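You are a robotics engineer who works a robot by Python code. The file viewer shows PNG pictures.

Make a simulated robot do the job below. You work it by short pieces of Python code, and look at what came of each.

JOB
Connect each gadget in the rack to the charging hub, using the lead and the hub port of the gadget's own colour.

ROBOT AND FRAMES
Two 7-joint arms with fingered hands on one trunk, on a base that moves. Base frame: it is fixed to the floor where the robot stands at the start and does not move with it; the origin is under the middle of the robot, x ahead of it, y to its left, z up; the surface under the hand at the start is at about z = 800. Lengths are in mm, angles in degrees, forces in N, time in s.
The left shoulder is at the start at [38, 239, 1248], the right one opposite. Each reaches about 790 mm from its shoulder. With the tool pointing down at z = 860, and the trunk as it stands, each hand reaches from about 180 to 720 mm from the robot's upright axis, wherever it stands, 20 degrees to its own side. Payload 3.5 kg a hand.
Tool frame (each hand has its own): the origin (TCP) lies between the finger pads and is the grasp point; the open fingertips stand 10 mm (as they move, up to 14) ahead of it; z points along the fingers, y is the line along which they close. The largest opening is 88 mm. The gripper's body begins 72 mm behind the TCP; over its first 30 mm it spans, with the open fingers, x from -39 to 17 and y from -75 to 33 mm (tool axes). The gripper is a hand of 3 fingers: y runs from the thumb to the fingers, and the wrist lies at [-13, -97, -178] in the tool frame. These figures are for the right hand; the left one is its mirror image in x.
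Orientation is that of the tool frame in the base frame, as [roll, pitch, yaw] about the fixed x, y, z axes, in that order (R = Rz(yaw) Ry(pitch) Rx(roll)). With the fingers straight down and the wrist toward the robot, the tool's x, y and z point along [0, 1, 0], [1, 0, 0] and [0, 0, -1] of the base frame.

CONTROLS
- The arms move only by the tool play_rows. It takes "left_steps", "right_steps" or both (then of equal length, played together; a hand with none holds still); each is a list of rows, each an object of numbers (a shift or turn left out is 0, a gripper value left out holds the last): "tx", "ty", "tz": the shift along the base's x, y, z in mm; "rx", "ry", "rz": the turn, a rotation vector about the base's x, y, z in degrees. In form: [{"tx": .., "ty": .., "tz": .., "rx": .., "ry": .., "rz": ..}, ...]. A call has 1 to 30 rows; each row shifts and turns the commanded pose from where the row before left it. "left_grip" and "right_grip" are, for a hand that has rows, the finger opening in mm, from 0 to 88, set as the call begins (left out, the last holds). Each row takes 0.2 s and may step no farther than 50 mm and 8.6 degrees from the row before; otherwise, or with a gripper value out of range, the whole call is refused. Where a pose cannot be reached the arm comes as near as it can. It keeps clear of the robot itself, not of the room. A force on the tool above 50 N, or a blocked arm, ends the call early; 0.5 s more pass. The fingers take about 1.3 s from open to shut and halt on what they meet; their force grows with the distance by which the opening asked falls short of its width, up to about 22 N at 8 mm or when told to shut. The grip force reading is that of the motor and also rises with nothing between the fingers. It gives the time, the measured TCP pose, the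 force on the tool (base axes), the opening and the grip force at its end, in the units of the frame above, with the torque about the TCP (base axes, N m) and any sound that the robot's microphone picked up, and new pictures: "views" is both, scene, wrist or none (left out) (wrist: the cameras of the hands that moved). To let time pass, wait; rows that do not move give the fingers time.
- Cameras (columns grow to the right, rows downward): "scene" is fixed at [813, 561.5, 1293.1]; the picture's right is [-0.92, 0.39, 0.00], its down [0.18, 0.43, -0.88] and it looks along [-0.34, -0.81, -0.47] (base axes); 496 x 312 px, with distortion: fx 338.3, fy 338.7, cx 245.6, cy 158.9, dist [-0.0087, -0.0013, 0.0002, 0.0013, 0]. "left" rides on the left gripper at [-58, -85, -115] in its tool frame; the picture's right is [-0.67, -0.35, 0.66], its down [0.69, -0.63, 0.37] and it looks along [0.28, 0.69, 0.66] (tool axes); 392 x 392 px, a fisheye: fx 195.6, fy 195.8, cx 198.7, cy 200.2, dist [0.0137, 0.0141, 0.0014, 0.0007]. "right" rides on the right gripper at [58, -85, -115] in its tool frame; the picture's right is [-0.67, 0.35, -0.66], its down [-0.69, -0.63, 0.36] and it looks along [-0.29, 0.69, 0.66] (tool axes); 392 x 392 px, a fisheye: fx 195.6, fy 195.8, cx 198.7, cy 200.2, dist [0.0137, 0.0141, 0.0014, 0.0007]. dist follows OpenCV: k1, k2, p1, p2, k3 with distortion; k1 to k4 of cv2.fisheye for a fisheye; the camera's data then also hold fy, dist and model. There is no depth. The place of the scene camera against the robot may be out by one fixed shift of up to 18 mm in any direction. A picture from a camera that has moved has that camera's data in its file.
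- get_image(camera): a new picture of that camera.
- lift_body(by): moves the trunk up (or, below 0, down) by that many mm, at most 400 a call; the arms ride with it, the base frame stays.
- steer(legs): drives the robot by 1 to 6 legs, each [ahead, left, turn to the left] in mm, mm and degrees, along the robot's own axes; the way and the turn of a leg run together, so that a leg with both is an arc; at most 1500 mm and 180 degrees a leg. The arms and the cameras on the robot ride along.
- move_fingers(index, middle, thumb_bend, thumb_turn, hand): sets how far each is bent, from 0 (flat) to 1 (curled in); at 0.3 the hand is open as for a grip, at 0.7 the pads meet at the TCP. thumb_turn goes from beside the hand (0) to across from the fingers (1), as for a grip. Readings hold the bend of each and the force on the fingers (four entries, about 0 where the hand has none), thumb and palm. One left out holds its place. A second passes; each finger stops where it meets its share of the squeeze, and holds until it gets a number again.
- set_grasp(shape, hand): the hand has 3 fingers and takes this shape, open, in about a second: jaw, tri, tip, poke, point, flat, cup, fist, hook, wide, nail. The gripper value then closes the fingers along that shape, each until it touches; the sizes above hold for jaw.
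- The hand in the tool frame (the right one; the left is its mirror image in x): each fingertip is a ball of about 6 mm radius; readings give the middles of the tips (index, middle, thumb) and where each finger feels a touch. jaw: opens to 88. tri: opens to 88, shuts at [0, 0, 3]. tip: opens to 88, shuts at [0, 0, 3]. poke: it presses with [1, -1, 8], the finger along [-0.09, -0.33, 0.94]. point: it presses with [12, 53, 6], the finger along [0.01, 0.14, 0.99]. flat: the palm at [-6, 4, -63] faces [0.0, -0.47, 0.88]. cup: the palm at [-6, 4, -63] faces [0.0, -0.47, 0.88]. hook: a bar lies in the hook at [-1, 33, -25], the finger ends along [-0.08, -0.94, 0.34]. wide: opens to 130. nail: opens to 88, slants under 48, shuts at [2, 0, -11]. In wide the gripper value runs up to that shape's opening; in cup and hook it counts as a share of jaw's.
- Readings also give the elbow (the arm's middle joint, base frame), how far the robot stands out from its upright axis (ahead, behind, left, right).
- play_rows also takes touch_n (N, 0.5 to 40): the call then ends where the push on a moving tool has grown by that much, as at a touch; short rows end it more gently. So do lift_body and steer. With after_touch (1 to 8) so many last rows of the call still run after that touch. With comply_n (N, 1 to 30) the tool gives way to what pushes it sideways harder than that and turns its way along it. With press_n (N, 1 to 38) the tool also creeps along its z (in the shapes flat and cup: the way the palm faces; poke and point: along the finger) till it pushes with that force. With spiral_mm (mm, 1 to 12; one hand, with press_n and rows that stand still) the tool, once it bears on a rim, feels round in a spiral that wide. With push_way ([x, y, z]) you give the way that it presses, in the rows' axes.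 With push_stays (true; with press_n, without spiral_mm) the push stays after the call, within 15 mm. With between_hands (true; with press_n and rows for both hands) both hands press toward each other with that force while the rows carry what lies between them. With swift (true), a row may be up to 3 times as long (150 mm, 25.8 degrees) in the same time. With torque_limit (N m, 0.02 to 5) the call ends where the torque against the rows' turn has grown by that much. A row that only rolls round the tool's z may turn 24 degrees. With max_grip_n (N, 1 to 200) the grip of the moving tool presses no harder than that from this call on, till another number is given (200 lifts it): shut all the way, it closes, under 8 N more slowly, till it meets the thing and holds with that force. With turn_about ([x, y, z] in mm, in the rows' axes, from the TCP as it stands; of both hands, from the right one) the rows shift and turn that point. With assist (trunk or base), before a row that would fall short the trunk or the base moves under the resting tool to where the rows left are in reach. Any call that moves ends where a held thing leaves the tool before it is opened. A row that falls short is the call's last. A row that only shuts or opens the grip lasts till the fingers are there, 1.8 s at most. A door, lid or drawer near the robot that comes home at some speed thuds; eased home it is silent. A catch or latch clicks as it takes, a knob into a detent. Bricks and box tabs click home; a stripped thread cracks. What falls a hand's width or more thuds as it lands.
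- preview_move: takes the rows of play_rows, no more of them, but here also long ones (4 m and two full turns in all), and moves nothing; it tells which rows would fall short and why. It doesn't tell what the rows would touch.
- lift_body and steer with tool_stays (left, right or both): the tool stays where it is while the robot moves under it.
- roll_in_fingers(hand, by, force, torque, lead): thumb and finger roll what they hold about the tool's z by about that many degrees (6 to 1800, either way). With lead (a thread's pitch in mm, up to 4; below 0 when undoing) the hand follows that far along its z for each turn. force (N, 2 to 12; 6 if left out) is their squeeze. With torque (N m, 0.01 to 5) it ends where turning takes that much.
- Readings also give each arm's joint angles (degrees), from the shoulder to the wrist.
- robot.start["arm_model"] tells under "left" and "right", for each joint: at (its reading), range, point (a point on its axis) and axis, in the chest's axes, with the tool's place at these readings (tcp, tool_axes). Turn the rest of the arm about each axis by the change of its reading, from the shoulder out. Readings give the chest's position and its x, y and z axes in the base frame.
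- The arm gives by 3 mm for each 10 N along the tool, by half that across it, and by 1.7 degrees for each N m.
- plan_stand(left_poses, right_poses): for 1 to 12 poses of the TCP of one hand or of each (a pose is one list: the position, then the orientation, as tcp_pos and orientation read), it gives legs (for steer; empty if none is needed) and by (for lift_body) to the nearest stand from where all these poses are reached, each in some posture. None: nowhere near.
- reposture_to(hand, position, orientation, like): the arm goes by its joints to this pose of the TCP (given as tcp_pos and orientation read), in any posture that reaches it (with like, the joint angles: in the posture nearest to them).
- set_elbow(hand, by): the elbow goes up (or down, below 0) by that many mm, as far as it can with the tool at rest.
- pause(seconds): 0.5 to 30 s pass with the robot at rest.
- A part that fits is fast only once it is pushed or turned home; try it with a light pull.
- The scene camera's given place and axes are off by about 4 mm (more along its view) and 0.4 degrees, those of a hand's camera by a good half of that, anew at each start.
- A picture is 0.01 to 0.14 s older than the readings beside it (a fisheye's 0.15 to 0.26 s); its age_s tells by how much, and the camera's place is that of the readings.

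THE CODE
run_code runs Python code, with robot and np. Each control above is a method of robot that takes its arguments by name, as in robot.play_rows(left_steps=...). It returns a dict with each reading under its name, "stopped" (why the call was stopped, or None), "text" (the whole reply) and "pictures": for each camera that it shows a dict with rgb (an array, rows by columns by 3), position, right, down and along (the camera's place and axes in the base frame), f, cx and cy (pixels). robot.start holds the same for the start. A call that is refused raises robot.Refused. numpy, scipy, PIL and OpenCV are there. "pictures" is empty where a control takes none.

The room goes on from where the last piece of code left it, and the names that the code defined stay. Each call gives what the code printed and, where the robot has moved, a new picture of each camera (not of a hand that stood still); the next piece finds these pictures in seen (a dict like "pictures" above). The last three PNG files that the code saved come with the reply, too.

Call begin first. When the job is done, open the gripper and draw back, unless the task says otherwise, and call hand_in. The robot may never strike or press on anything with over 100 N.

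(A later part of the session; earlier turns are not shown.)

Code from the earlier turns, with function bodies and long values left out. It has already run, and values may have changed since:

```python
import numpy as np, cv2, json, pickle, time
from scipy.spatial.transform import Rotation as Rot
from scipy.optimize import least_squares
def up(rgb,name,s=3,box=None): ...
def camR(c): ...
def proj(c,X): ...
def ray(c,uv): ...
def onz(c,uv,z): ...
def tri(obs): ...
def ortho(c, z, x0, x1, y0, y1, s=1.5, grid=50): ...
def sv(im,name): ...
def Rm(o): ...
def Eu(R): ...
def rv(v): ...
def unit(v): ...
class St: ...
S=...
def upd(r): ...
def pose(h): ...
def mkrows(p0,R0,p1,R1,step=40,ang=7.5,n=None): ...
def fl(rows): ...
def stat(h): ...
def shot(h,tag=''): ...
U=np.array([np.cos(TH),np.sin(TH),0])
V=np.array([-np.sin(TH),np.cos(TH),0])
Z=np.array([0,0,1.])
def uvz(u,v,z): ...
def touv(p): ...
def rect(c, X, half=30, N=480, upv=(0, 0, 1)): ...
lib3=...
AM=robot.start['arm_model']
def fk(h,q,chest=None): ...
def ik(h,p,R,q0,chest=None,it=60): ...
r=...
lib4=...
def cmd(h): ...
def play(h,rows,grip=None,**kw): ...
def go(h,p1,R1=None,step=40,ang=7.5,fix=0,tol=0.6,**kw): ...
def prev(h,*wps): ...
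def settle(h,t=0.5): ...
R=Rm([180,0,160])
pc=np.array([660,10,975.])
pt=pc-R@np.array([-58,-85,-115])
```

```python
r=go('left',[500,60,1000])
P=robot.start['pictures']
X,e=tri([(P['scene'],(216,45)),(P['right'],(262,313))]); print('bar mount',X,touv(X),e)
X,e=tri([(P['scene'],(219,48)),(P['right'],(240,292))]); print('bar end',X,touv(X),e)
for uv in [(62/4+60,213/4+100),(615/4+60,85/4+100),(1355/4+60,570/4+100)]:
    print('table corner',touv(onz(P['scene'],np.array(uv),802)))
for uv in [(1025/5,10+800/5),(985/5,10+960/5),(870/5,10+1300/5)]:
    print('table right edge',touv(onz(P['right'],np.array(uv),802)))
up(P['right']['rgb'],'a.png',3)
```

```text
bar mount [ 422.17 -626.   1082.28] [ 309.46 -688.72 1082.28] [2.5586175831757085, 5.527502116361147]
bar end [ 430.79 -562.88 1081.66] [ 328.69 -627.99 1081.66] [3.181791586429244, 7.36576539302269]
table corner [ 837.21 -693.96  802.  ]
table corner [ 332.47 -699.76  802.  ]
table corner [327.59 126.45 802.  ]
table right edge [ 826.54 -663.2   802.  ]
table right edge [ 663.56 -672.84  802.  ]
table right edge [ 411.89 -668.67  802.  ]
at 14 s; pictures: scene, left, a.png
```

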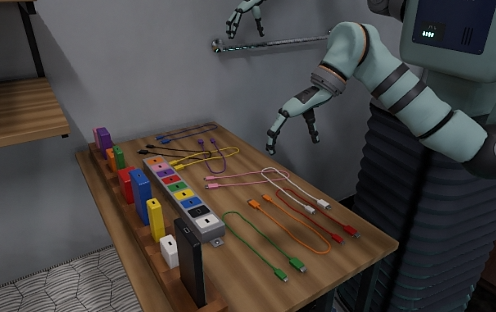

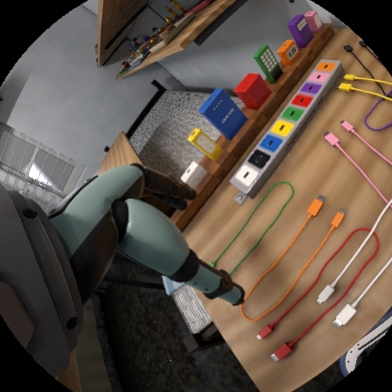

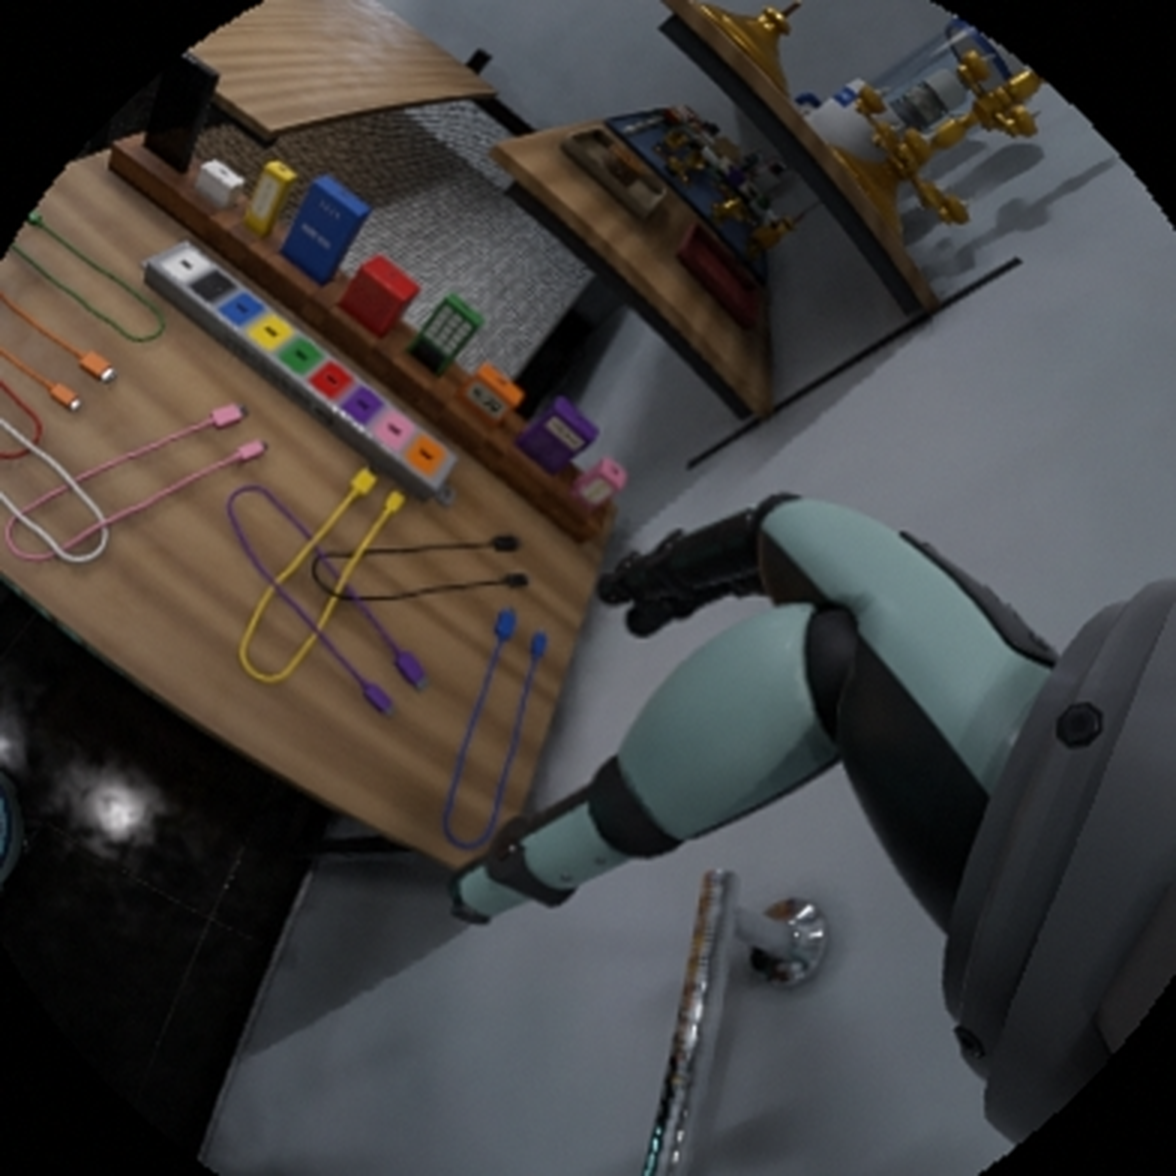

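```python
r=upd(robot.steer(legs=[[0,0,9.8],[80,0,0]],touch_n=10)); S.cmd={}
print(r['stopped'],r['robot x, y, heading'],r['stands out']); stat('left'); stat('right')
```

```text
None [76.9, 11.4, 9.9] [565.0, 264.0, 328.0, 549.0]
left p [563.6 157.1 998.8] o [-179.8   -0.1   99.8] F [0.  0.1 0.4] w 87.7 g 0.0 q [  42   13  -30  105   53 -126   88] el [ 278  317 1033] stop None
right p [ 540.9 -330.7 1133.3] o [-179.8   -0.2   99.9] F [-0.4  0.  -0.1] w 87.7 g 0.0 q [ 14 131 -25 122 111 -32  38] el [ 198 -448 1432] stop None
at 18 s; pictures: scene, right, left
```

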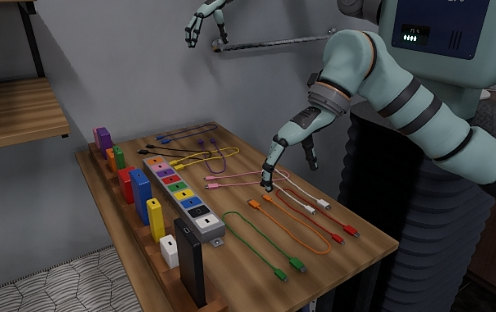

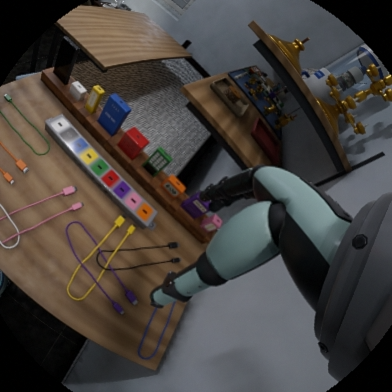

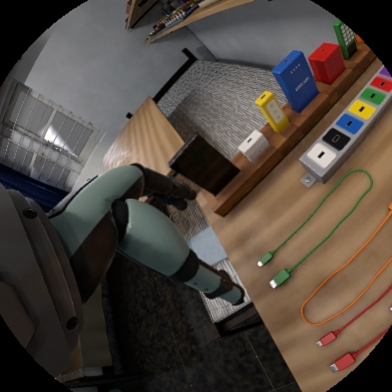

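```python
Rr=Rm([180,0,175]); pr=uvz(560,-170,960)
print(prev('right',(pr,Rr)))
q,e=ik('right',pr,Rr,S.r['right_joint angles']); print(q,e); print([touv(x) for x in fk('right',q)[2]])
print(prev('left',(uvz(570,-50,1030),Rm([180,0,100]))))
```

```text
every row is in reach
right fingertips at the last pose, as now bent (base frame): [[577.0, -23.0, 961.0], [591.0, -23.0, 960.0], [574.0, -122.0, 962.0]]
[ 44.51  51.07 -40.28  94.68 108.54 -77.34 -16.24] 0.0742385697957446
[array([ 107.82, -172.69, 1244.28]), array([ 122.17, -238.34, 1249.03]), array([ 172.89, -302.32, 1210.12]), array([ 314.28, -434.14, 1121.33]), array([ 401.14, -393.56, 1118.3 ]), array([ 547.44, -266.94, 1137.81]), array([ 555.84, -234.93, 1093.95])]
every row is in reach
left fingertips at the last pose, as now bent (base frame): [[617.0, 51.0, 1030.0], [616.0, 65.0, 1029.0], [519.0, 39.0, 1031.0]]
at 18 s; pictures: scene
```

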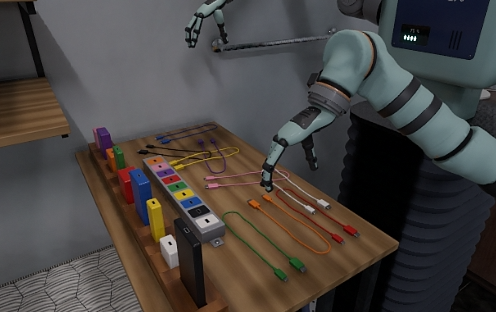

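```python
r=go('right',pr,Rr,step=25); stat('right')
r=go('left',uvz(570,-60,1035),Rm([180,0,100]),step=25); stat('left')
ims=[];ims2=[]
for sh in ['jaw','tri','tip','nail']:
    r=upd(robot.set_grasp(shape=sh,hand='left'))
    r=play('left',[{'tx':0}]*6,grip=16)
    print(sh,r['left_fingertips'],r['left_bend'],r['left_width'])
    c=shot('right'); d=shot('left'); p,R=pose('left')
    ims.append(rect(c,p+[0,0,25],60,400)); ims2.append(rect(d,p,45,400))
sv(np.vstack([np.hstack(ims),np.hstack(ims2)]),'a.png')
```

```text
right p [580.3 -72.2 963.1] o [179.7  -0.2 175.1] F [-0.5  0.   0.5] w 87.7 g 0.0 q [ 45  51 -40  95 109 -78 -16] el [ 380 -375 1126] stop None
left p [ 571.    38.  1034.2] o [-179.9   -0.1   99.9] F [-0.7  0.3 -0.4] w 87.7 g 0.3 q [  63    8  -47   92   65 -128  110] el [ 344  270 1108] stop None
jaw [[-5.2, 12.4, 2.4], [9.8, 14.2, 2.9], [-1.0, -14.9, 3.6]] [0.63, 0.63, 0.64, 1.0] 14.6
tri [[-6.9, 14.2, 4.2], [6.4, 14.6, 2.7], [0.3, -15.4, 3.9]] [0.63, 0.63, 0.63, 1.0] 15.7
tip [[0.1, 13.6, 4.1], [6.8, -3.0, -39.4], [-0.6, -15.2, 2.6]] [0.62, 0.93, 0.63, 1.0] 15.2
nail [[-1.8, 13.7, -10.7], [7.3, -3.4, -40.3], [-2.3, -15.6, -10.6]] [0.72, 0.93, 0.5, 1.0] 17.0
at 38 s; pictures: scene, right, left, a.png
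```

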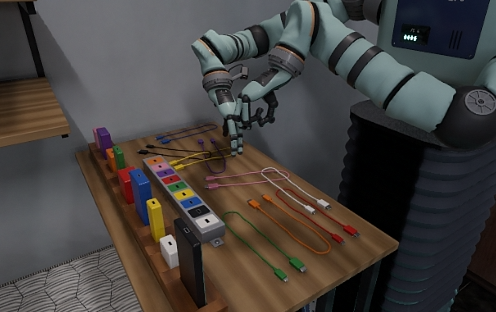

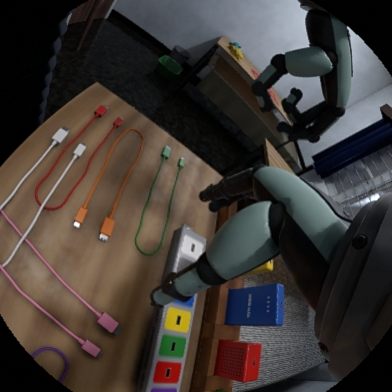

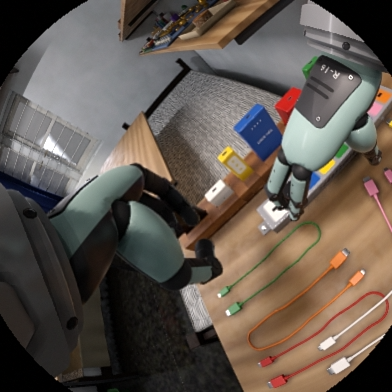

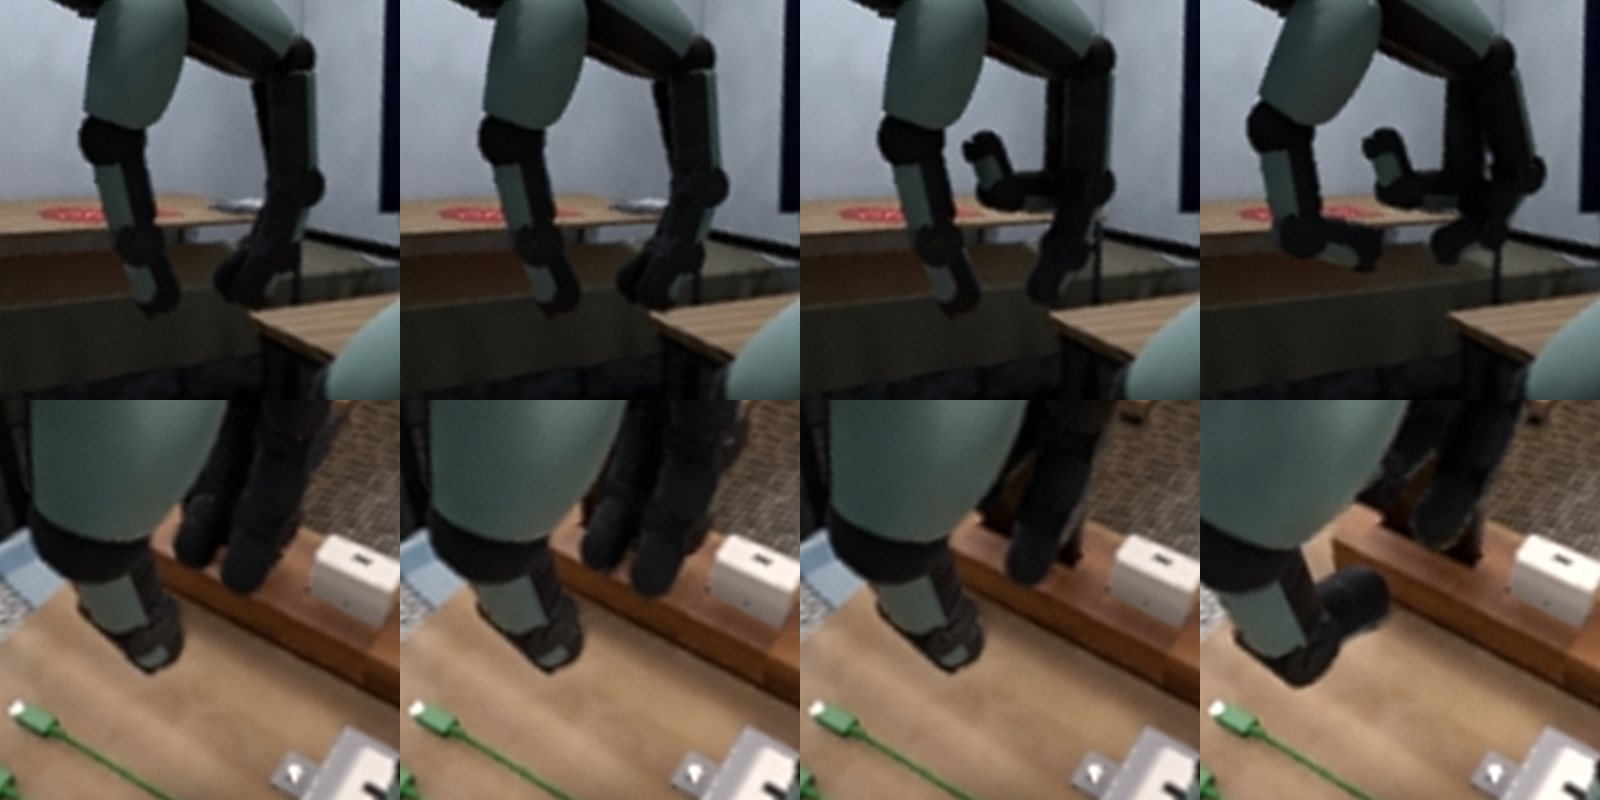

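```python
c=S.shots[-2]; d=S.shots[-1]
def front(c,u,v0,v1,z0,z1,s=1.5,grid=50):
    H=int((z1-z0)*s);W=int((v1-v0)*s)
    zs=z1-(np.arange(H)+.5)/s; vs=v1-(np.arange(W)+.5)/s
    X=u*U+vs[None,:,None]*V+zs[:,None,None]*Z
    uv=proj(c,X).astype(np.float32)
    im=cv2.remap(np.asarray(c['rgb']).astype(np.uint8),uv[...,0],uv[...,1],cv2.INTER_CUBIC)
    for z in np.arange(np.ceil(z0/grid)*grid,z1,grid):
        r=int((z1-z)*s); cv2.putText(im,'%d'%z,(2,r+4),0,.38,(255,255,255),1,cv2.LINE_AA)
        for v in np.arange(np.ceil(v0/grid)*grid,v1,grid): cv2.circle(im,(int((v1-v)*s),r),1,(0,255,255),-1)
    for v in np.arange(np.ceil(v0/grid)*grid,v1,grid): cv2.putText(im,'%d'%v,(int((v1-v)*s)-14,12),0,.38,(255,255,255),1,cv2.LINE_AA)
    return im
P=robot.start['pictures']
sv(np.vstack([front(P['right'],765,-700,150,800,1030,1.6),front(d,765,-700,150,800,1030,1.6)]),'a.png')
```

```text
at 38 s; pictures: a.png
```

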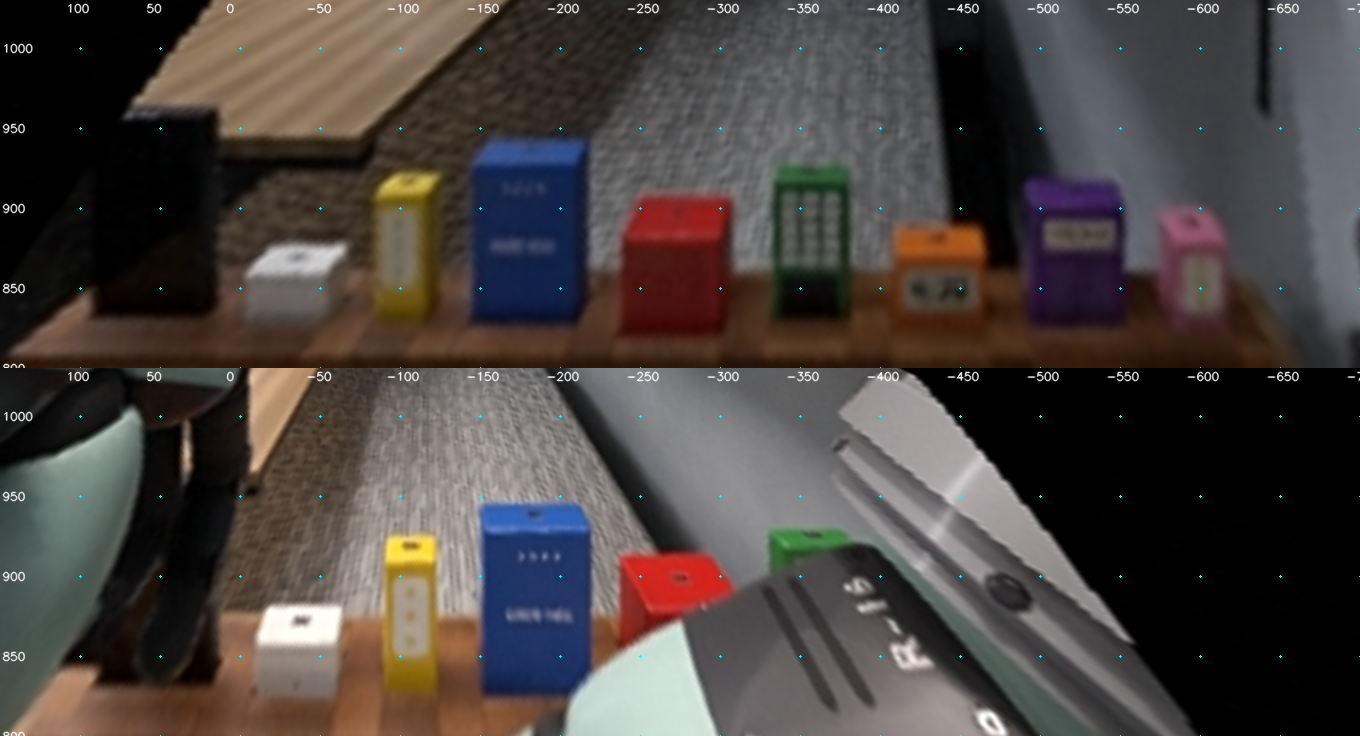

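```python
lib5=r'''
GAD={'black':(45,37,960,8),'white':(-39,26,871,14),'yellow':(-107,16,918,11),'blue':(-183,34,938,13),'red':(-275,31,898,23),'green':(-357,24,923,9),'orange':(-436,28,885,15),'purple':(-521,29,912,13),'pink':(-593,17,894,13)}
HUBC=['white','black','blue','yellow','green','red','purple','pink','orange']
BOX={'table':([330,-675,760],[835,137,803]),'hub':([633,-452,800],[687,-75,834]),'rack':([725,-640,800],[805,125,833]),'wall':([-900,-900,0],[2000,-682,2500]),'bar':([-500,-690,1060],[345,-612,1105]),'shelf':([880,-690,900],[1400,0,1600])}
for k,(v,hw,top,hd) in GAD.items(): BOX[k+'G']=([765-hd,v-hw,830],[765+hd,v+hw,top])
BN=list(BOX); BL=np.array([BOX[k][0] for k in BN],float); BH=np.array([BOX[k][1] for k in BN],float)
MUV=np.array([U,V,Z])
def hsph(h,w=20):
    a=w/2+6
    s=[('tipI',0,a,3,6.5),('tipT',0,-a,3,6.5),('th1',0,-a-7,-14,9),('th2',0,-a*.6-20,-45,12),('th3',0,-30,-65,20),('f1',0,a+9,-10,9),('f2',-2,a*.6+27,-30,13),('f3',-2,33,-65,17),('palm',-10,-10,-85,31),('palm2',-11,-40,-105,35),('flange',-13,-65,-135,45),('wrist',-13,-97,-178,50),('cam',58,-85,-115,22)]
    A=np.array([x[1:] for x in s],float)
    if h=='left': A[:,0]*=-1
    return [x[0] for x in s],A
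def body(h,q,w=20,chest=None,PT=None):
    P,T,pts,_=fk(h,q,chest)
    if PT is not None: P,T=PT
    n,A=hsph(h,w); C=list(A[:,:3]@T.T+P); r=list(A[:,3]); n=list(n)
    for t in (.25,.5,.75,1): C.append(pts[5]+(pts[3]-pts[5])*t); r.append(52); n.append('fore%.2f'%t)
    for t in (.33,.66): C.append(pts[3]+(pts[1]-pts[3])*t); r.append(55); n.append('upper')
    return n,np.array(C),np.array(r)
def clear(h,q,w=20,skip=(),other=True,chest=None,PT=None):
    n,C,r=body(h,q,w,chest,PT); c=C@MUV.T
    D=np.linalg.norm(np.maximum(np.maximum(BL[None]-c[:,None],c[:,None]-BH[None]),0),axis=2)-r[:,None]
    for i,x in enumerate(n):
        if x in skip: D[i]=999
    i,j=np.unravel_index(D.argmin(),D.shape); best=(round(float(D[i,j]),1),n[i],BN[j])
    if other:
        o='left' if h=='right' else 'right'
        n2,C2,r2=body(o,S.r[o+'_joint angles'],S.r[o+'_width'])
        D=np.linalg.norm(C[:,None]-C2[None],axis=2)-r[:,None]-r2[None]
        i,j=np.unravel_index(D.argmin(),D.shape)
        if D[i,j]<best[0]: best=(round(float(D[i,j]),1),n[i],'o:'+n2[j])
    return best
def sim(h,wps,w=None,q=None,start=None,skip=(),other=True,chest=None):
    if q is None: q=np.array(S.r[h+'_joint angles'])
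    if w is None: w=S.r[h+'_width']
    p0,R0=start if start else pose(h); worst=(999,); emax=0
    for p1,R1 in wps:
        for row in mkrows(p0,R0,p1,R1,30,7):
            p0=p0+[row['tx'],row['ty'],row['tz']]; R0=rv([row['rx'],row['ry'],row['rz']])@R0
            q,e=ik(h,p0,R0,q,chest,it=15); emax=max(emax,e)
            c=clear(h,q,w,skip,other,chest,(p0,R0))
            if c[0]<worst[0]: worst=c
    return q,round(emax,1),worst
CAM={'left':(np.array([-58,-85,-115.]),np.array([0.28,0.69,0.66])),'right':(np.array([58,-85,-115.]),np.array([-0.29,0.69,0.66]))}
def safe_go(h,wps,minc=10,skip=(),step=35,ang=7.5,**kw):
    q,e,wst=sim(h,wps,skip=skip); t=prev(h,*wps)
    if wst[0]<minc or not t.startswith('every'):
        print('NOT DONE',np.round(q),e,wst,t.split('\n')[0]); return False
    p0,R0=cmd(h); rows=[]
    for p1,R1 in wps:
        rows+=mkrows(p0,R0,p1,R1,step,ang); p0,R0=np.asarray(p1,float),R1
    while rows:
        r=play(h,rows[:30],**kw); rows=rows[30:]
        if r['stopped']: print('STOP',r['stopped']); return False
    p,R=pose(h); e=np.linalg.norm(p-p0); a=np.degrees(Rot.from_matrix(R@R0.T).magnitude())
    if e>6 or a>3: print('SHORT',h,round(e,1),round(a,1)); return False
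    return True
'''
open('lib5.py','w').write(lib5); exec(lib5)
print(clear('left',S.r['left_joint angles']),clear('right',S.r['right_joint angles'],88))
r=upd(robot.set_grasp(shape='tip',hand='left'))
print(safe_go('left',[(uvz(520,230,1060),Rm([180,0,100]))]))
r=upd(robot.set_grasp(shape='tip',hand='right')); play('right',[{'tx':0}]*5,grip=20)
cal=[]
views=[(uvz(640,-130,900),Rm([180,0,175])),(uvz(660,-60,940),rv(U*-15)@Rm([180,0,190])),(uvz(640,-220,900),Rm([180,0,140])),(uvz(640,-300,900),Rm([180,0,100])),(uvz(660,-400,930),Rm([180,0,60])),(uvz(720,-400,1000),rv(V*-25)@Rm([180,0,70])),(uvz(740,-250,1020),rv(V*-15)@Rm([180,0,110])),(uvz(740,-100,1020),Rm([180,0,150]))]
q=None;st=None
for v in views:
    q,e,w=sim('right',[v],q=q,start=st); st=v; print(np.round(q),e,w)
```

```text
(48.9, 'tipI', 'o:f2') (48.6, 'f2', 'o:tipI')
True
[ 53.  32. -42.  61. 106. -76. -33.] 0.0 (56.5, 'tipI', 'hub')
[ 73.  16. -50.  37. 107. -91. -36.] 0.2 (65.5, 'tipI', 'hub')
[ 44.  47. -43.  79.  85. -59.   4.] 0.1 (56.5, 'tipI', 'hub')
[ 38.  51. -40.  87.  57. -67.  57.] 0.0 (56.5, 'tipI', 'hub')
[ 41.  50. -34.  78.  54. -90.  93.] 0.0 (61.5, 'tipI', 'hub')
[ 39.  54. -32.  83.  32. -62.  90.] 0.0 (66.7, 'tipI', 'greenG')
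[ 57.  51. -48.  79.  58. -55.  48.] 0.0 (78.1, 'tipT', 'greenG')
[ 75.  27. -51.  43. 103. -69. -10.] 0.1 (73.9, 'tipT', 'blueG')
at 45 s; pictures: scene, right, left
```

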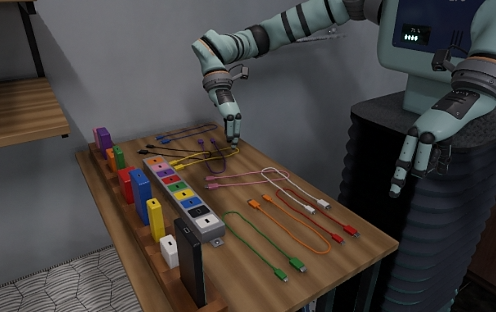

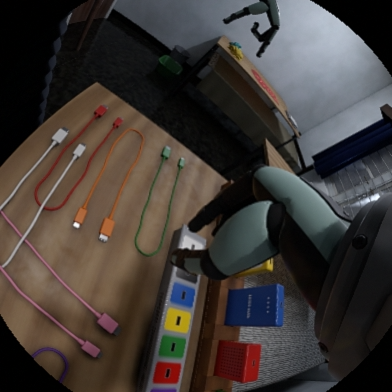

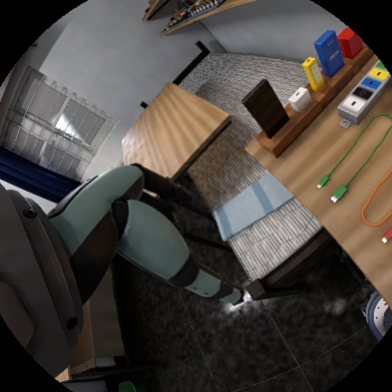

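```python
calR=[]
for v in views:
    ok=safe_go('right',[v],minc=30)
    if ok:
        settle('right',1.0); calR.append(shot('right','cal'))
print(len(calR)); stat('right')
ims=[c['rgb'] for c in calR]
while len(ims)<8: ims.append(ims[0]*0)
sv(np.vstack([np.hstack(ims[:4]),np.hstack(ims[4:8])]),'a.png')
```

```text
8
right p [ 748.4   25.  1018.1] o [180.    0.2 149.9] F [ 0.1  0.2 -0.4] w 17.9 g 0.1 q [ 74  27 -47  44 100 -71  -8] el [ 458 -209 1192] stop None
at 67 s; pictures: scene, right, a.png
```

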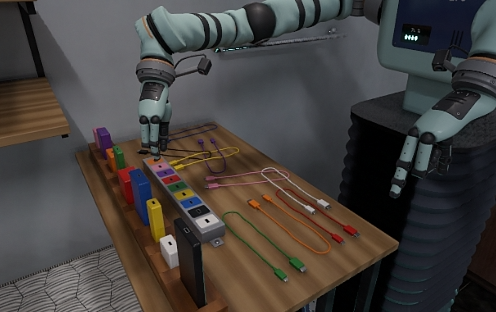

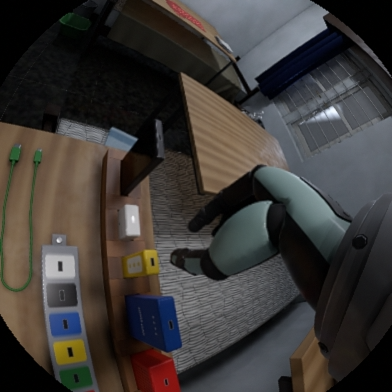

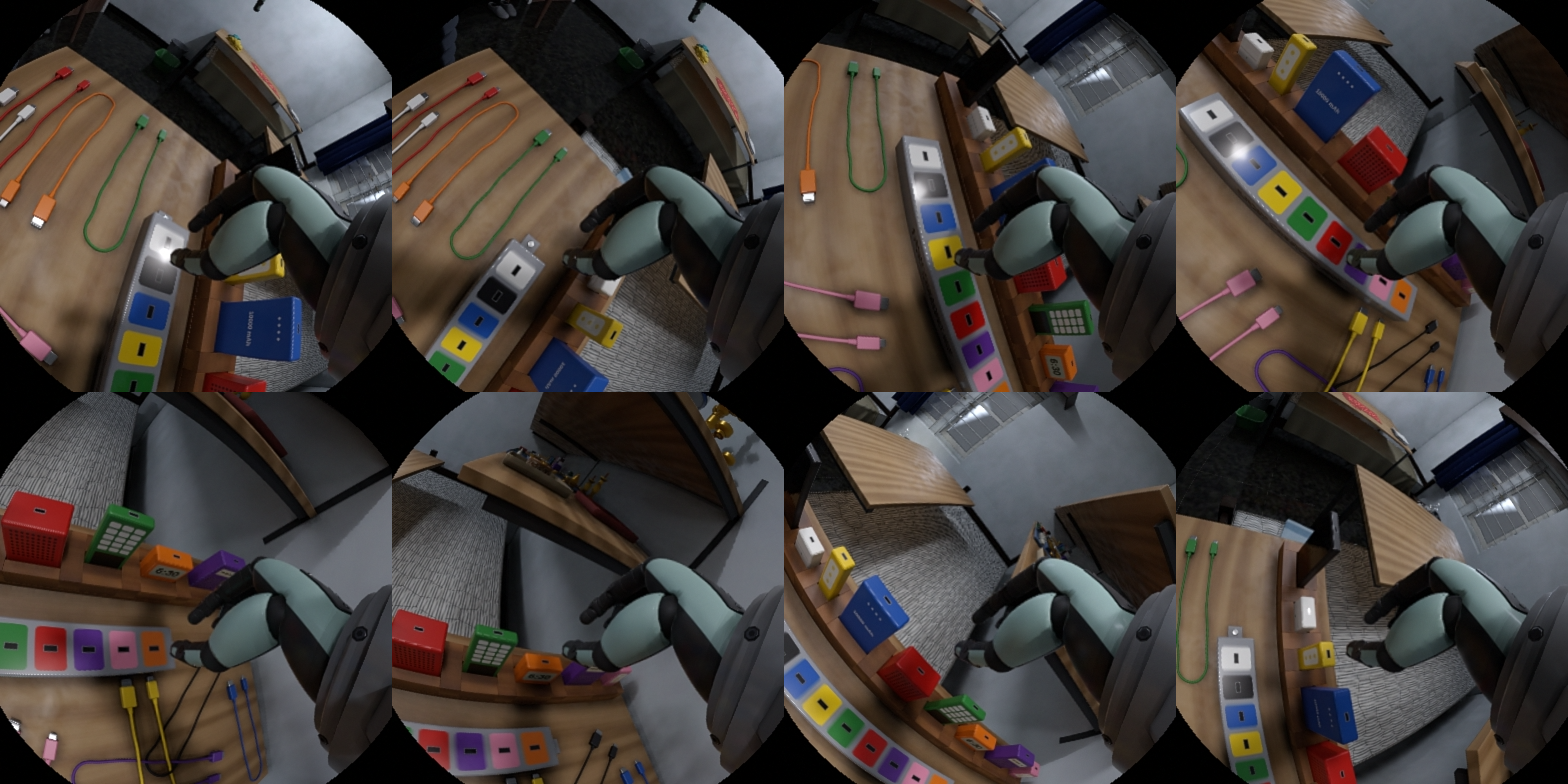

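```python
print(safe_go('right',[(uvz(600,-250,1030),Rm([180,0,120])),(uvz(480,-430,1060),Rm([180,0,100]))],minc=30))
views=[(uvz(620,30,930),Rm([180,0,100])),(uvz(650,-40,900),Rm([180,0,130])),(uvz(730,-10,1020),Rm([180,0,120])),(uvz(730,-30,1020),Rm([180,0,70])),(uvz(650,-120,910),Rm([180,0,50])),(uvz(640,-200,900),rv(U*10)@Rm([180,0,30])),(uvz(630,-130,900),Rm([180,0,90])),(uvz(560,-100,900),rv(V*15)@Rm([180,0,80]))]
calL=[]
for v in views:
    ok=safe_go('left',[v],minc=30)
    if ok:
        settle('left',1.0); calL.append(shot('left','cal'))
print(len(calL)); stat('left')
def patch(c,u,v,z,hu=12,hv=14,s=8):
    us=u+hu-(np.arange(int(2*hu*s))+.5)/s; vs=v+hv-(np.arange(int(2*hv*s))+.5)/s
    X=us[:,None,None]*U+vs[None,:,None]*V+z*Z
    uv=proj(c,X).astype(np.float32)
    return cv2.remap(np.asarray(c['rgb']).astype(np.uint8),uv[...,0],uv[...,1],cv2.INTER_CUBIC)
sv(np.vstack([np.hstack([patch(c,660,-103-40*i,833.5,10,14,6) for i in range(9)]) for c in calR[:6]+calL[1:2]+calL[4:6]]),'a.png')
```

```text
True
NOT DONE [ 80.   1. -41.  36.  47. -94.  92.] 0.1 (14.5, 'tipI', 'blackG') every row is in reach
NOT DONE [ 82. -19. -53.   6.  85. -54. -22.] 51.6 (48.9, 'tipI', 'hub') left hand would fall short: row 1, 2 (row 1: the arm is stretched; short by 14.0 mm and 4.0 degrees; the last pose is in reach with the trunk moved by -250.0 mm; with assist the robot looks for a place from which the rows are in reach)
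6
left p [568.5  -3.3 899.3] o [-165.9    4.7   80.8] F [-0.3  0.   0.8] w 82.0 g 0.1 q [ 66   8 -64  69  69 -84  77] el [ 351  264 1114] stop None
at 88 s; pictures: scene, right, left, a.png
```

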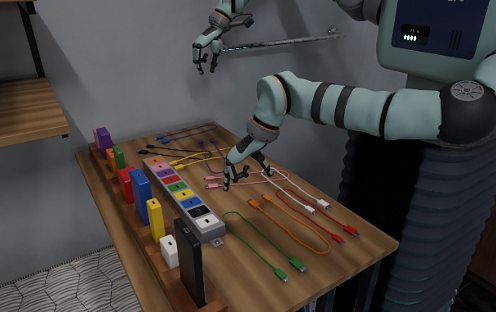

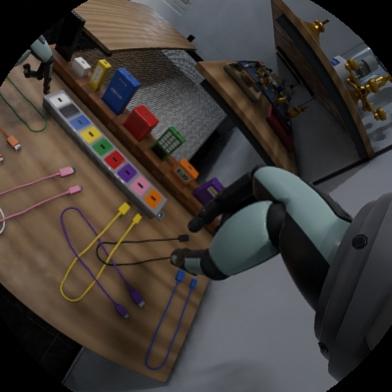

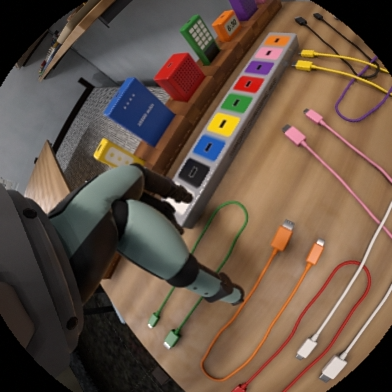

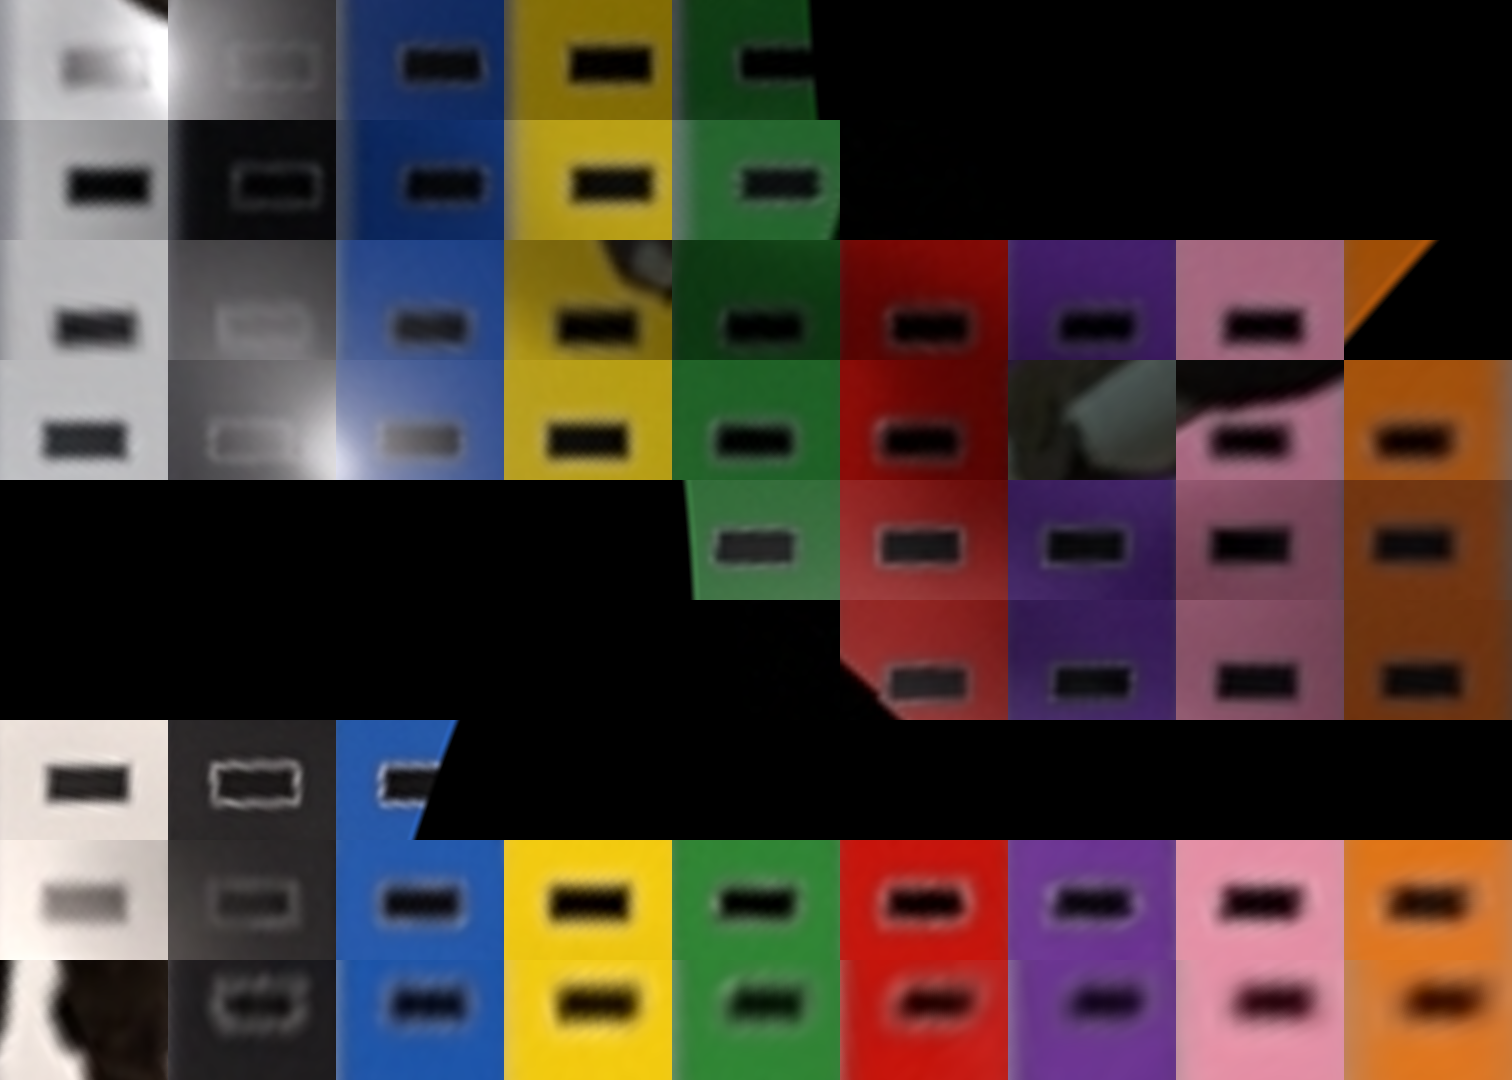

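```python
lib6=r'''
def patch(c,u,v,z,hu=12,hv=14,s=8):
    us=u+hu-(np.arange(int(2*hu*s))+.5)/s; vs=v+hv-(np.arange(int(2*hv*s))+.5)/s
    X=us[:,None,None]*U+vs[None,:,None]*V+z*Z
    uv=proj(c,X).astype(np.float32)
    return cv2.remap(np.asarray(c['rgb']).astype(np.uint8),uv[...,0],uv[...,1],cv2.INTER_CUBIC)
def findslot(c,u,v,z,L=13.2,Wd=5.4,srch=5,m=2.5):
    s=6; hu=Wd/2+m+srch; hv=L/2+m+srch; hu=np.ceil(hu);hv=np.ceil(hv)
    uv=proj(c,uvz(u,v,z))
    if np.hypot(uv[0]-c['cx'],uv[1]-c['cy'])>205 or uv.min()<8 or uv.max()>384: return None
    im=patch(c,u,v,z,hu,hv,s).astype(np.float32).max(2)
    th,tw=int((Wd+2*m)*s)//2*2,int((L+2*m)*s)//2*2
    yy=(np.arange(th)+.5-th/2)/s; xx=(np.arange(tw)+.5-tw/2)/s
    sg=0.45*np.linalg.norm(uvz(u,v,z)-c['position'])/195
    f=lambda x,h:1/(1+np.exp((np.abs(x)-h)/sg*1.6))
    T=(1-f(yy,Wd/2)[:,None]*f(xx,L/2)[None]).astype(np.float32)
    M=cv2.matchTemplate(im,T,cv2.TM_CCOEFF_NORMED); i,j=np.unravel_index(M.argmax(),M.shape)
    if i in(0,M.shape[0]-1) or j in(0,M.shape[1]-1): return None
    di=(M[i-1,j]-M[i+1,j])/(2*(M[i-1,j]-2*M[i,j]+M[i+1,j])); dj=(M[i,j-1]-M[i,j+1])/(2*(M[i,j-1]-2*M[i,j]+M[i,j+1]))
    uu=u+hu-(i+di+th/2)/s; vv=v+hv-(j+dj+tw/2)/s
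    return uu,vv,float(M[i,j]),proj(c,uvz(uu,vv,z))
'''
open('lib6.py','w').write(lib6); exec(lib6)
obs=[]
cals=[c for c in S.shots if c['h']!='scene' and c['tag']=='cal']
for c in cals:
    row=[]
    for i,k in enumerate(HUBC):
        if k=='black': continue
        f=findslot(c,659,-104-40*i,833.5)
        if f and f[2]>0.88: obs.append((c['id'],'h'+k,f[3])); row.append((k[:2],round(f[0]-659,1),round(f[1]+104+40*i,1)))
    print(c['id'],c['h'],[(a,float(b),float(d)) for a,b,d in row])
for c in cals[:2]+cals[-2:]:
    print(c['tR'].T@(c['position']-c['tp']), (camR(c)@c['tR']).round(4).tolist())
```

```text
10 right [('bl', 0.1, -2.8), ('ye', 0.2, -2.8)]
11 right [('wh', -0.1, -3.4), ('bl', 0.1, -2.9), ('ye', 0.2, -3.0)]
12 right [('wh', -3.8, -1.0), ('bl', -3.6, -0.9), ('ye', -3.5, -0.8), ('gr', -3.6, -0.5), ('re', -3.7, -0.0), ('pu', -3.6, 0.2), ('pi', -3.4, 0.4)]
13 right [('wh', -2.4, 0.8), ('bl', -2.3, -0.5), ('ye', -2.5, 1.0), ('gr', -2.5, 1.2), ('re', -2.6, 0.9), ('pi', -2.7, 2.5), ('or', -2.6, 3.3)]
14 right [('gr', -0.2, 1.1), ('re', -0.0, 1.3), ('pu', -0.0, 2.0), ('pi', -0.0, 2.6), ('or', 0.2, 3.4)]
15 right [('pu', -2.7, 1.0), ('pi', -2.6, 1.3), ('or', -2.5, 2.0)]
16 right [('bl', -2.8, -1.0), ('ye', -2.7, -0.8), ('gr', -2.6, -0.8), ('re', -2.5, -0.3), ('pu', -2.4, 0.3)]
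17 right [('wh', -2.5, -2.6), ('bl', -2.4, -2.8), ('ye', -2.3, -2.7)]
18 left [('wh', 0.6, -1.4), ('bl', 0.5, -1.4), ('ye', 0.5, -1.2)]
19 left [('wh', 0.3, 0.3)]
20 left [('wh', 1.4, 0.2), ('bl', 1.4, 0.3), ('ye', 1.4, 0.4), ('gr', 1.4, 0.2), ('re', 1.4, 0.5), ('pu', 1.4, 0.4), ('pi', 1.4, 0.6), ('or', 1.4, 0.5)]
21 left [('wh', 0.5, -0.8), ('bl', 0.6, -1.1), ('ye', 0.7, -1.1), ('gr', 0.6, -1.3), ('re', 0.8, -1.4), ('pu', 0.9, -1.7), ('pi', 1.0, -1.9), ('or', 1.0, -2.1)]
22 left [('wh', 0.6, 0.1), ('bl', 0.4, 0.7), ('ye', 0.4, 0.7), ('gr', 0.4, 0.7), ('re', 0.4, 0.8), ('pu', 0.4, 0.7), ('pi', 0.5, 0.8)]
23 left [('bl', 3.6, -0.5), ('ye', 3.7, -0.6), ('gr', 3.7, -0.8), ('re', 3.8, -1.1), ('pu', 3.9, -1.3), ('pi', 4.0, -1.5), ('or', 4.1, -1.8)]
[  57.47  -82.97 -116.44] [[-0.6688, 0.3495, -0.6562], [-0.6867, -0.6287, 0.365], [-0.285, 0.6947, 0.6605]]
[  57.2   -85.04 -114.69] [[-0.6712, 0.3469, -0.6551], [-0.6841, -0.6302, 0.3672], [-0.2854, 0.6946, 0.6603]]
[ -57.75  -87.3  -115.45] [[-0.6705, -0.3473, 0.6556], [0.6844, -0.6306, 0.3659], [0.2863, 0.6941, 0.6605]]
[ -56.58  -84.46 -116.55] [[-0.6711, -0.3477, 0.6548], [0.6845, -0.6298, 0.3672], [0.2847, 0.6946, 0.6606]]
at 88 s; pictures: none, as the robot has not moved
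```

```python
vR=[(uvz(640,-130,900),Rm([180,0,175])),(uvz(660,-60,940),rv(U*-15)@Rm([180,0,190])),(uvz(640,-220,900),Rm([180,0,140])),(uvz(640,-300,900),Rm([180,0,100])),(uvz(660,-400,930),Rm([180,0,60])),(uvz(720,-400,1000),rv(V*-25)@Rm([180,0,70])),(uvz(740,-250,1020),rv(V*-15)@Rm([180,0,110])),(uvz(740,-100,1020),Rm([180,0,150]))]
vL=[views[i] for i in (0,1,3,4,6,7)]
for c,v in zip(calR+calL,vR+vL):
    c['cp'],c['cR']=v
    print(c['id'],'tcp-cmd',touv(c['tp']-c['cp']),'cam-cmd',touv(c['position']-c['cR']@CAM[c['h']][0]-c['cp']),Rot.from_matrix(c['tR']@c['cR'].T).as_rotvec(degrees=True))
CR0={h:np.mean([camR(c)@c['tR'] for c in cals if c['h']==h],0) for h in('left','right')}
for h in CR0:
    a,b,d=np.linalg.svd(CR0[h]); CR0[h]=a@d
def mk(c,mode,x):
    h=c['h']; o=x[:9] if h=='left' else x[9:18]
    if mode=='cam': R=CR0[h].T@camR(c); R=R.T; p=c['position']-R@CAM[h][0]
    if mode=='tcp': p,R=c['tp'],c['tR']
    if mode=='cmd': p,R=c['cp']+o[6:9],c['cR']
    if mode=='cmdR': p,R=c['cp']+o[6:9],c['tR']
    if mode=='avg':
        R=(CR0[h].T@camR(c)).T; p=(c['position']-R@CAM[h][0]+c['tp'])/2
    d=dict(c); d['position']=p+R@(CAM[h][0]+o[:3]); M=CR0[h]@rv(o[3:6])@R.T
    d['right'],d['down'],d['along']=M; return d
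def hubp(x,i):
    return uvz(x[18]+x[21]*i,x[19]-x[22]*i,x[20])
for mode in('cam','tcp','avg','cmd','cmdR'):
    def res(x):
        cs={c['id']:mk(c,mode,x) for c in cals}
        r=[proj(cs[i],hubp(x,HUBC.index(k[1:])))-uv for i,k,uv in obs]
        return np.r_[np.ravel(r),x[:3]/3,x[9:12]/3,x[3:6]/.5,x[12:15]/.5,x[6:9]/3,x[15:18]/3]
    s=least_squares(res,np.r_[np.zeros(18),659,-104,833.5,0,40])
    print(mode,np.sqrt(np.mean(s.fun[:2*len(obs)]**2)).round(3),s.x)
```

```text
10 tcp-cmd [-2.06  0.93  3.6 ] cam-cmd [-0.68  1.93  4.8 ] [0.32 0.17 0.1 ]
11 tcp-cmd [-2.32  2.32  4.1 ] cam-cmd [-0.94  1.96  3.97] [0.06 0.26 0.01]
12 tcp-cmd [-0.56 -2.59 -0.6 ] cam-cmd [-0.67 -0.1  -0.2 ] [-0.13 -0.15  0.1 ]
13 tcp-cmd [ 1.38 -1.87 -0.6 ] cam-cmd [ 0.49  0.76 -1.  ] [-0.16 -0.23 -0.1 ]
14 tcp-cmd [ 0.44 -2.99 -1.1 ] cam-cmd [ 2.48 -1.25 -2.4 ] [-0.12  0.19 -0.1 ]
15 tcp-cmd [ 0.89 -0.24 -0.3 ] cam-cmd [ 0.29 -0.67 -1.43] [-0.36  0.25 -0.24]
16 tcp-cmd [ 0.73 -1.35 -0.8 ] cam-cmd [ 1.98 -0.46 -0.77] [-0.19  0.01 -0.06]
17 tcp-cmd [ 1.73 -2.75 -1.9 ] cam-cmd [ 1.1  -1.31 -1.3 ] [-0.1  -0.17 -0.1 ]
18 tcp-cmd [ 0.37  0.65 -0.7 ] cam-cmd [-0.14  0.42 -0.8 ] [ 0.08  0.12 -0.1 ]
19 tcp-cmd [ 0.35 -0.18 -1.5 ] cam-cmd [ 1.4   1.02 -0.6 ] [-0.14  0.01  0.1 ]
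20 tcp-cmd [ 0.52 -0.18 -2.3 ] cam-cmd [ 0.94  0.99 -1.9 ] [-0.03 -0.09 -0.1 ]
21 tcp-cmd [-0.77  1.67 -1.3 ] cam-cmd [-1.52  0.88 -1.1 ] [-0.01  0.14 -0.1 ]
22 tcp-cmd [ 1.46  0.43 -1.1 ] cam-cmd [-0.43  1.26 -0.3 ] [-0.2  0.1  0.1]
23 tcp-cmd [-0.36 -0.02 -0.7 ] cam-cmd [0.7  0.22 0.23] [ 0.32 -0.1   0.18]
cam 0.475 [  -0.83    1.53    3.1    -0.37    0.04    0.04   -0.     -0.      0.     -0.64    1.3     2.84    0.36    0.12   -0.28   -0.      0.      0.    659.97
 -105.02  829.77   -0.05   39.97]
tcp 0.469 [  -1.38   -0.98    2.03    0.05    0.01    0.15   -0.      0.     -0.      0.29    1.23    0.97    0.35    0.22    0.31    0.     -0.     -0.    659.02
 -105.38  831.34    0.16   40.01]
avg 0.334 [  -1.24    0.16    2.87   -0.12    0.02    0.1     0.      0.      0.     -0.19    1.44    1.94    0.31    0.17   -0.01   -0.     -0.      0.    659.41
 -105.25  830.52    0.06   39.98]
cmd 0.619 [  -2.1     0.27   -1.02   -0.15    0.08    0.09    0.28    1.3    -1.44    1.17    3.12    0.62    0.26    0.59   -0.14   -0.28   -1.3     1.44  659.47
 -105.59  834.47    0.01   39.93]
cmdR 0.531 [  -1.98   -0.28    0.64   -0.05    0.04   -0.      0.29    1.06   -1.05    0.64    2.57    1.45    0.28    0.42   -0.14   -0.29   -1.06    1.05  659.08
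 -105.81  833.53   -0.01   39.86]
at 88 s; pictures: none, as the robot has not moved
```

```python
mode='avg'
def res(x):
    cs={c['id']:mk(c,mode,x) for c in cals}
    r=[proj(cs[i],hubp(x,HUBC.index(k[1:])))-uv for i,k,uv in obs]
    return np.r_[np.ravel(r),x[:3]/1.5,x[9:12]/1.5,x[3:6]/.25,x[12:15]/.25,x[6:9]/3,x[15:18]/3]
s=least_squares(res,np.r_[np.zeros(18),659,-104,833.5,0,40]); XC=s.x.copy(); print(XC)
lib7=r'''
def fx(c):
    if c.get('fixed') or c['h']=='scene': return c
    d=mk(c,'avg',XC); d['fixed']=True
    R=(CR0[c['h']].T@camR(c)).T
    d['tp2']=(c['position']-R@CAM[c['h']][0]+c['tp'])/2; d['tR2']=R
    return d
def rcam(c,X,half=30,N=360,upv=(0,0,1)):
    p=np.asarray(c['position']); d=np.asarray(X,float)-p; D=np.linalg.norm(d); a=d/D
    r=unit(np.cross(a,upv)); dn=np.cross(a,r); f=D*N/2/half
    return dict(position=p,right=r,down=dn,along=a,f=f,fy=f,cx=N/2-.5,cy=N/2-.5,dist=np.zeros(5),model='radial',rgb=rect(c,np.asarray(X,float),half,N,upv),D=D)
# plug frame: origin = middle of the body, x toward the tip, y across the width, z across the thickness
DIM={'A':dict(L=26,W=16,T=8,l=8.5,w=12,t=4.5),'C':dict(L=22,W=12,T=6.5,l=6.5,w=8.3,t=2.6)}
SG=np.array([[a,b,c] for a in(-1,1) for b in(-1,1) for c in(-1,1)],float)
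ED=[(i,j) for i in range(8) for j in range(i) if np.abs(SG[i]-SG[j]).sum()==2]
def corners(kind,p,R,d=None):
    d=d or DIM[kind]
    b=SG*[d['L']/2,d['W']/2,d['T']/2]; m=SG*[d['l']/2,d['w']/2,d['t']/2]+[d['L']/2+d['l']/2,0,0]
    return b@R.T+p, m@R.T+p
def wire(rc,kind,p,R,d=None,im=None,col=(0,255,255)):
    im=rc['rgb'].copy() if im is None else im
    for B in corners(kind,p,R,d):
        uv=proj(rc,B); cen=B.mean(0); e=(rc['position']-cen)@R; hs=np.abs((B[0]-cen)@R)
        for i,j in ED:
            same=[k for k in range(3) if SG[i,k]==SG[j,k]]
            if any(SG[i,k]*e[k]>hs[k] for k in same):
                cv2.line(im,tuple((uv[i]*16).astype(int)),tuple((uv[j]*16).astype(int)),col,1,cv2.LINE_AA,4)
    return im
def flatR(deg):
    return rv([0,0,deg+9.8])
'''
open('lib7.py','w').write(lib7); exec(lib7)
sh=[fx(S.shots[i]) for i in (1,10,11,12,23)]
rows=[]
for kind,p,a in (('A',uvz(521,-131,804),-90),('C',uvz(481.5,-135,803.3),-90)):
    rows.append(np.hstack([wire(rcam(c,p,25,320),kind,p,flatR(a)) for c in sh]))
sv(np.vstack(rows),'a.png')
```

```text
[  -0.98    0.07    1.72   -0.12    0.04    0.04    0.      0.      0.     -0.44    1.47    0.79    0.27    0.09    0.02   -0.     -0.     -0.    659.24
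 -105.22  831.78    0.05   39.95]
at 88 s; pictures: a.png
```

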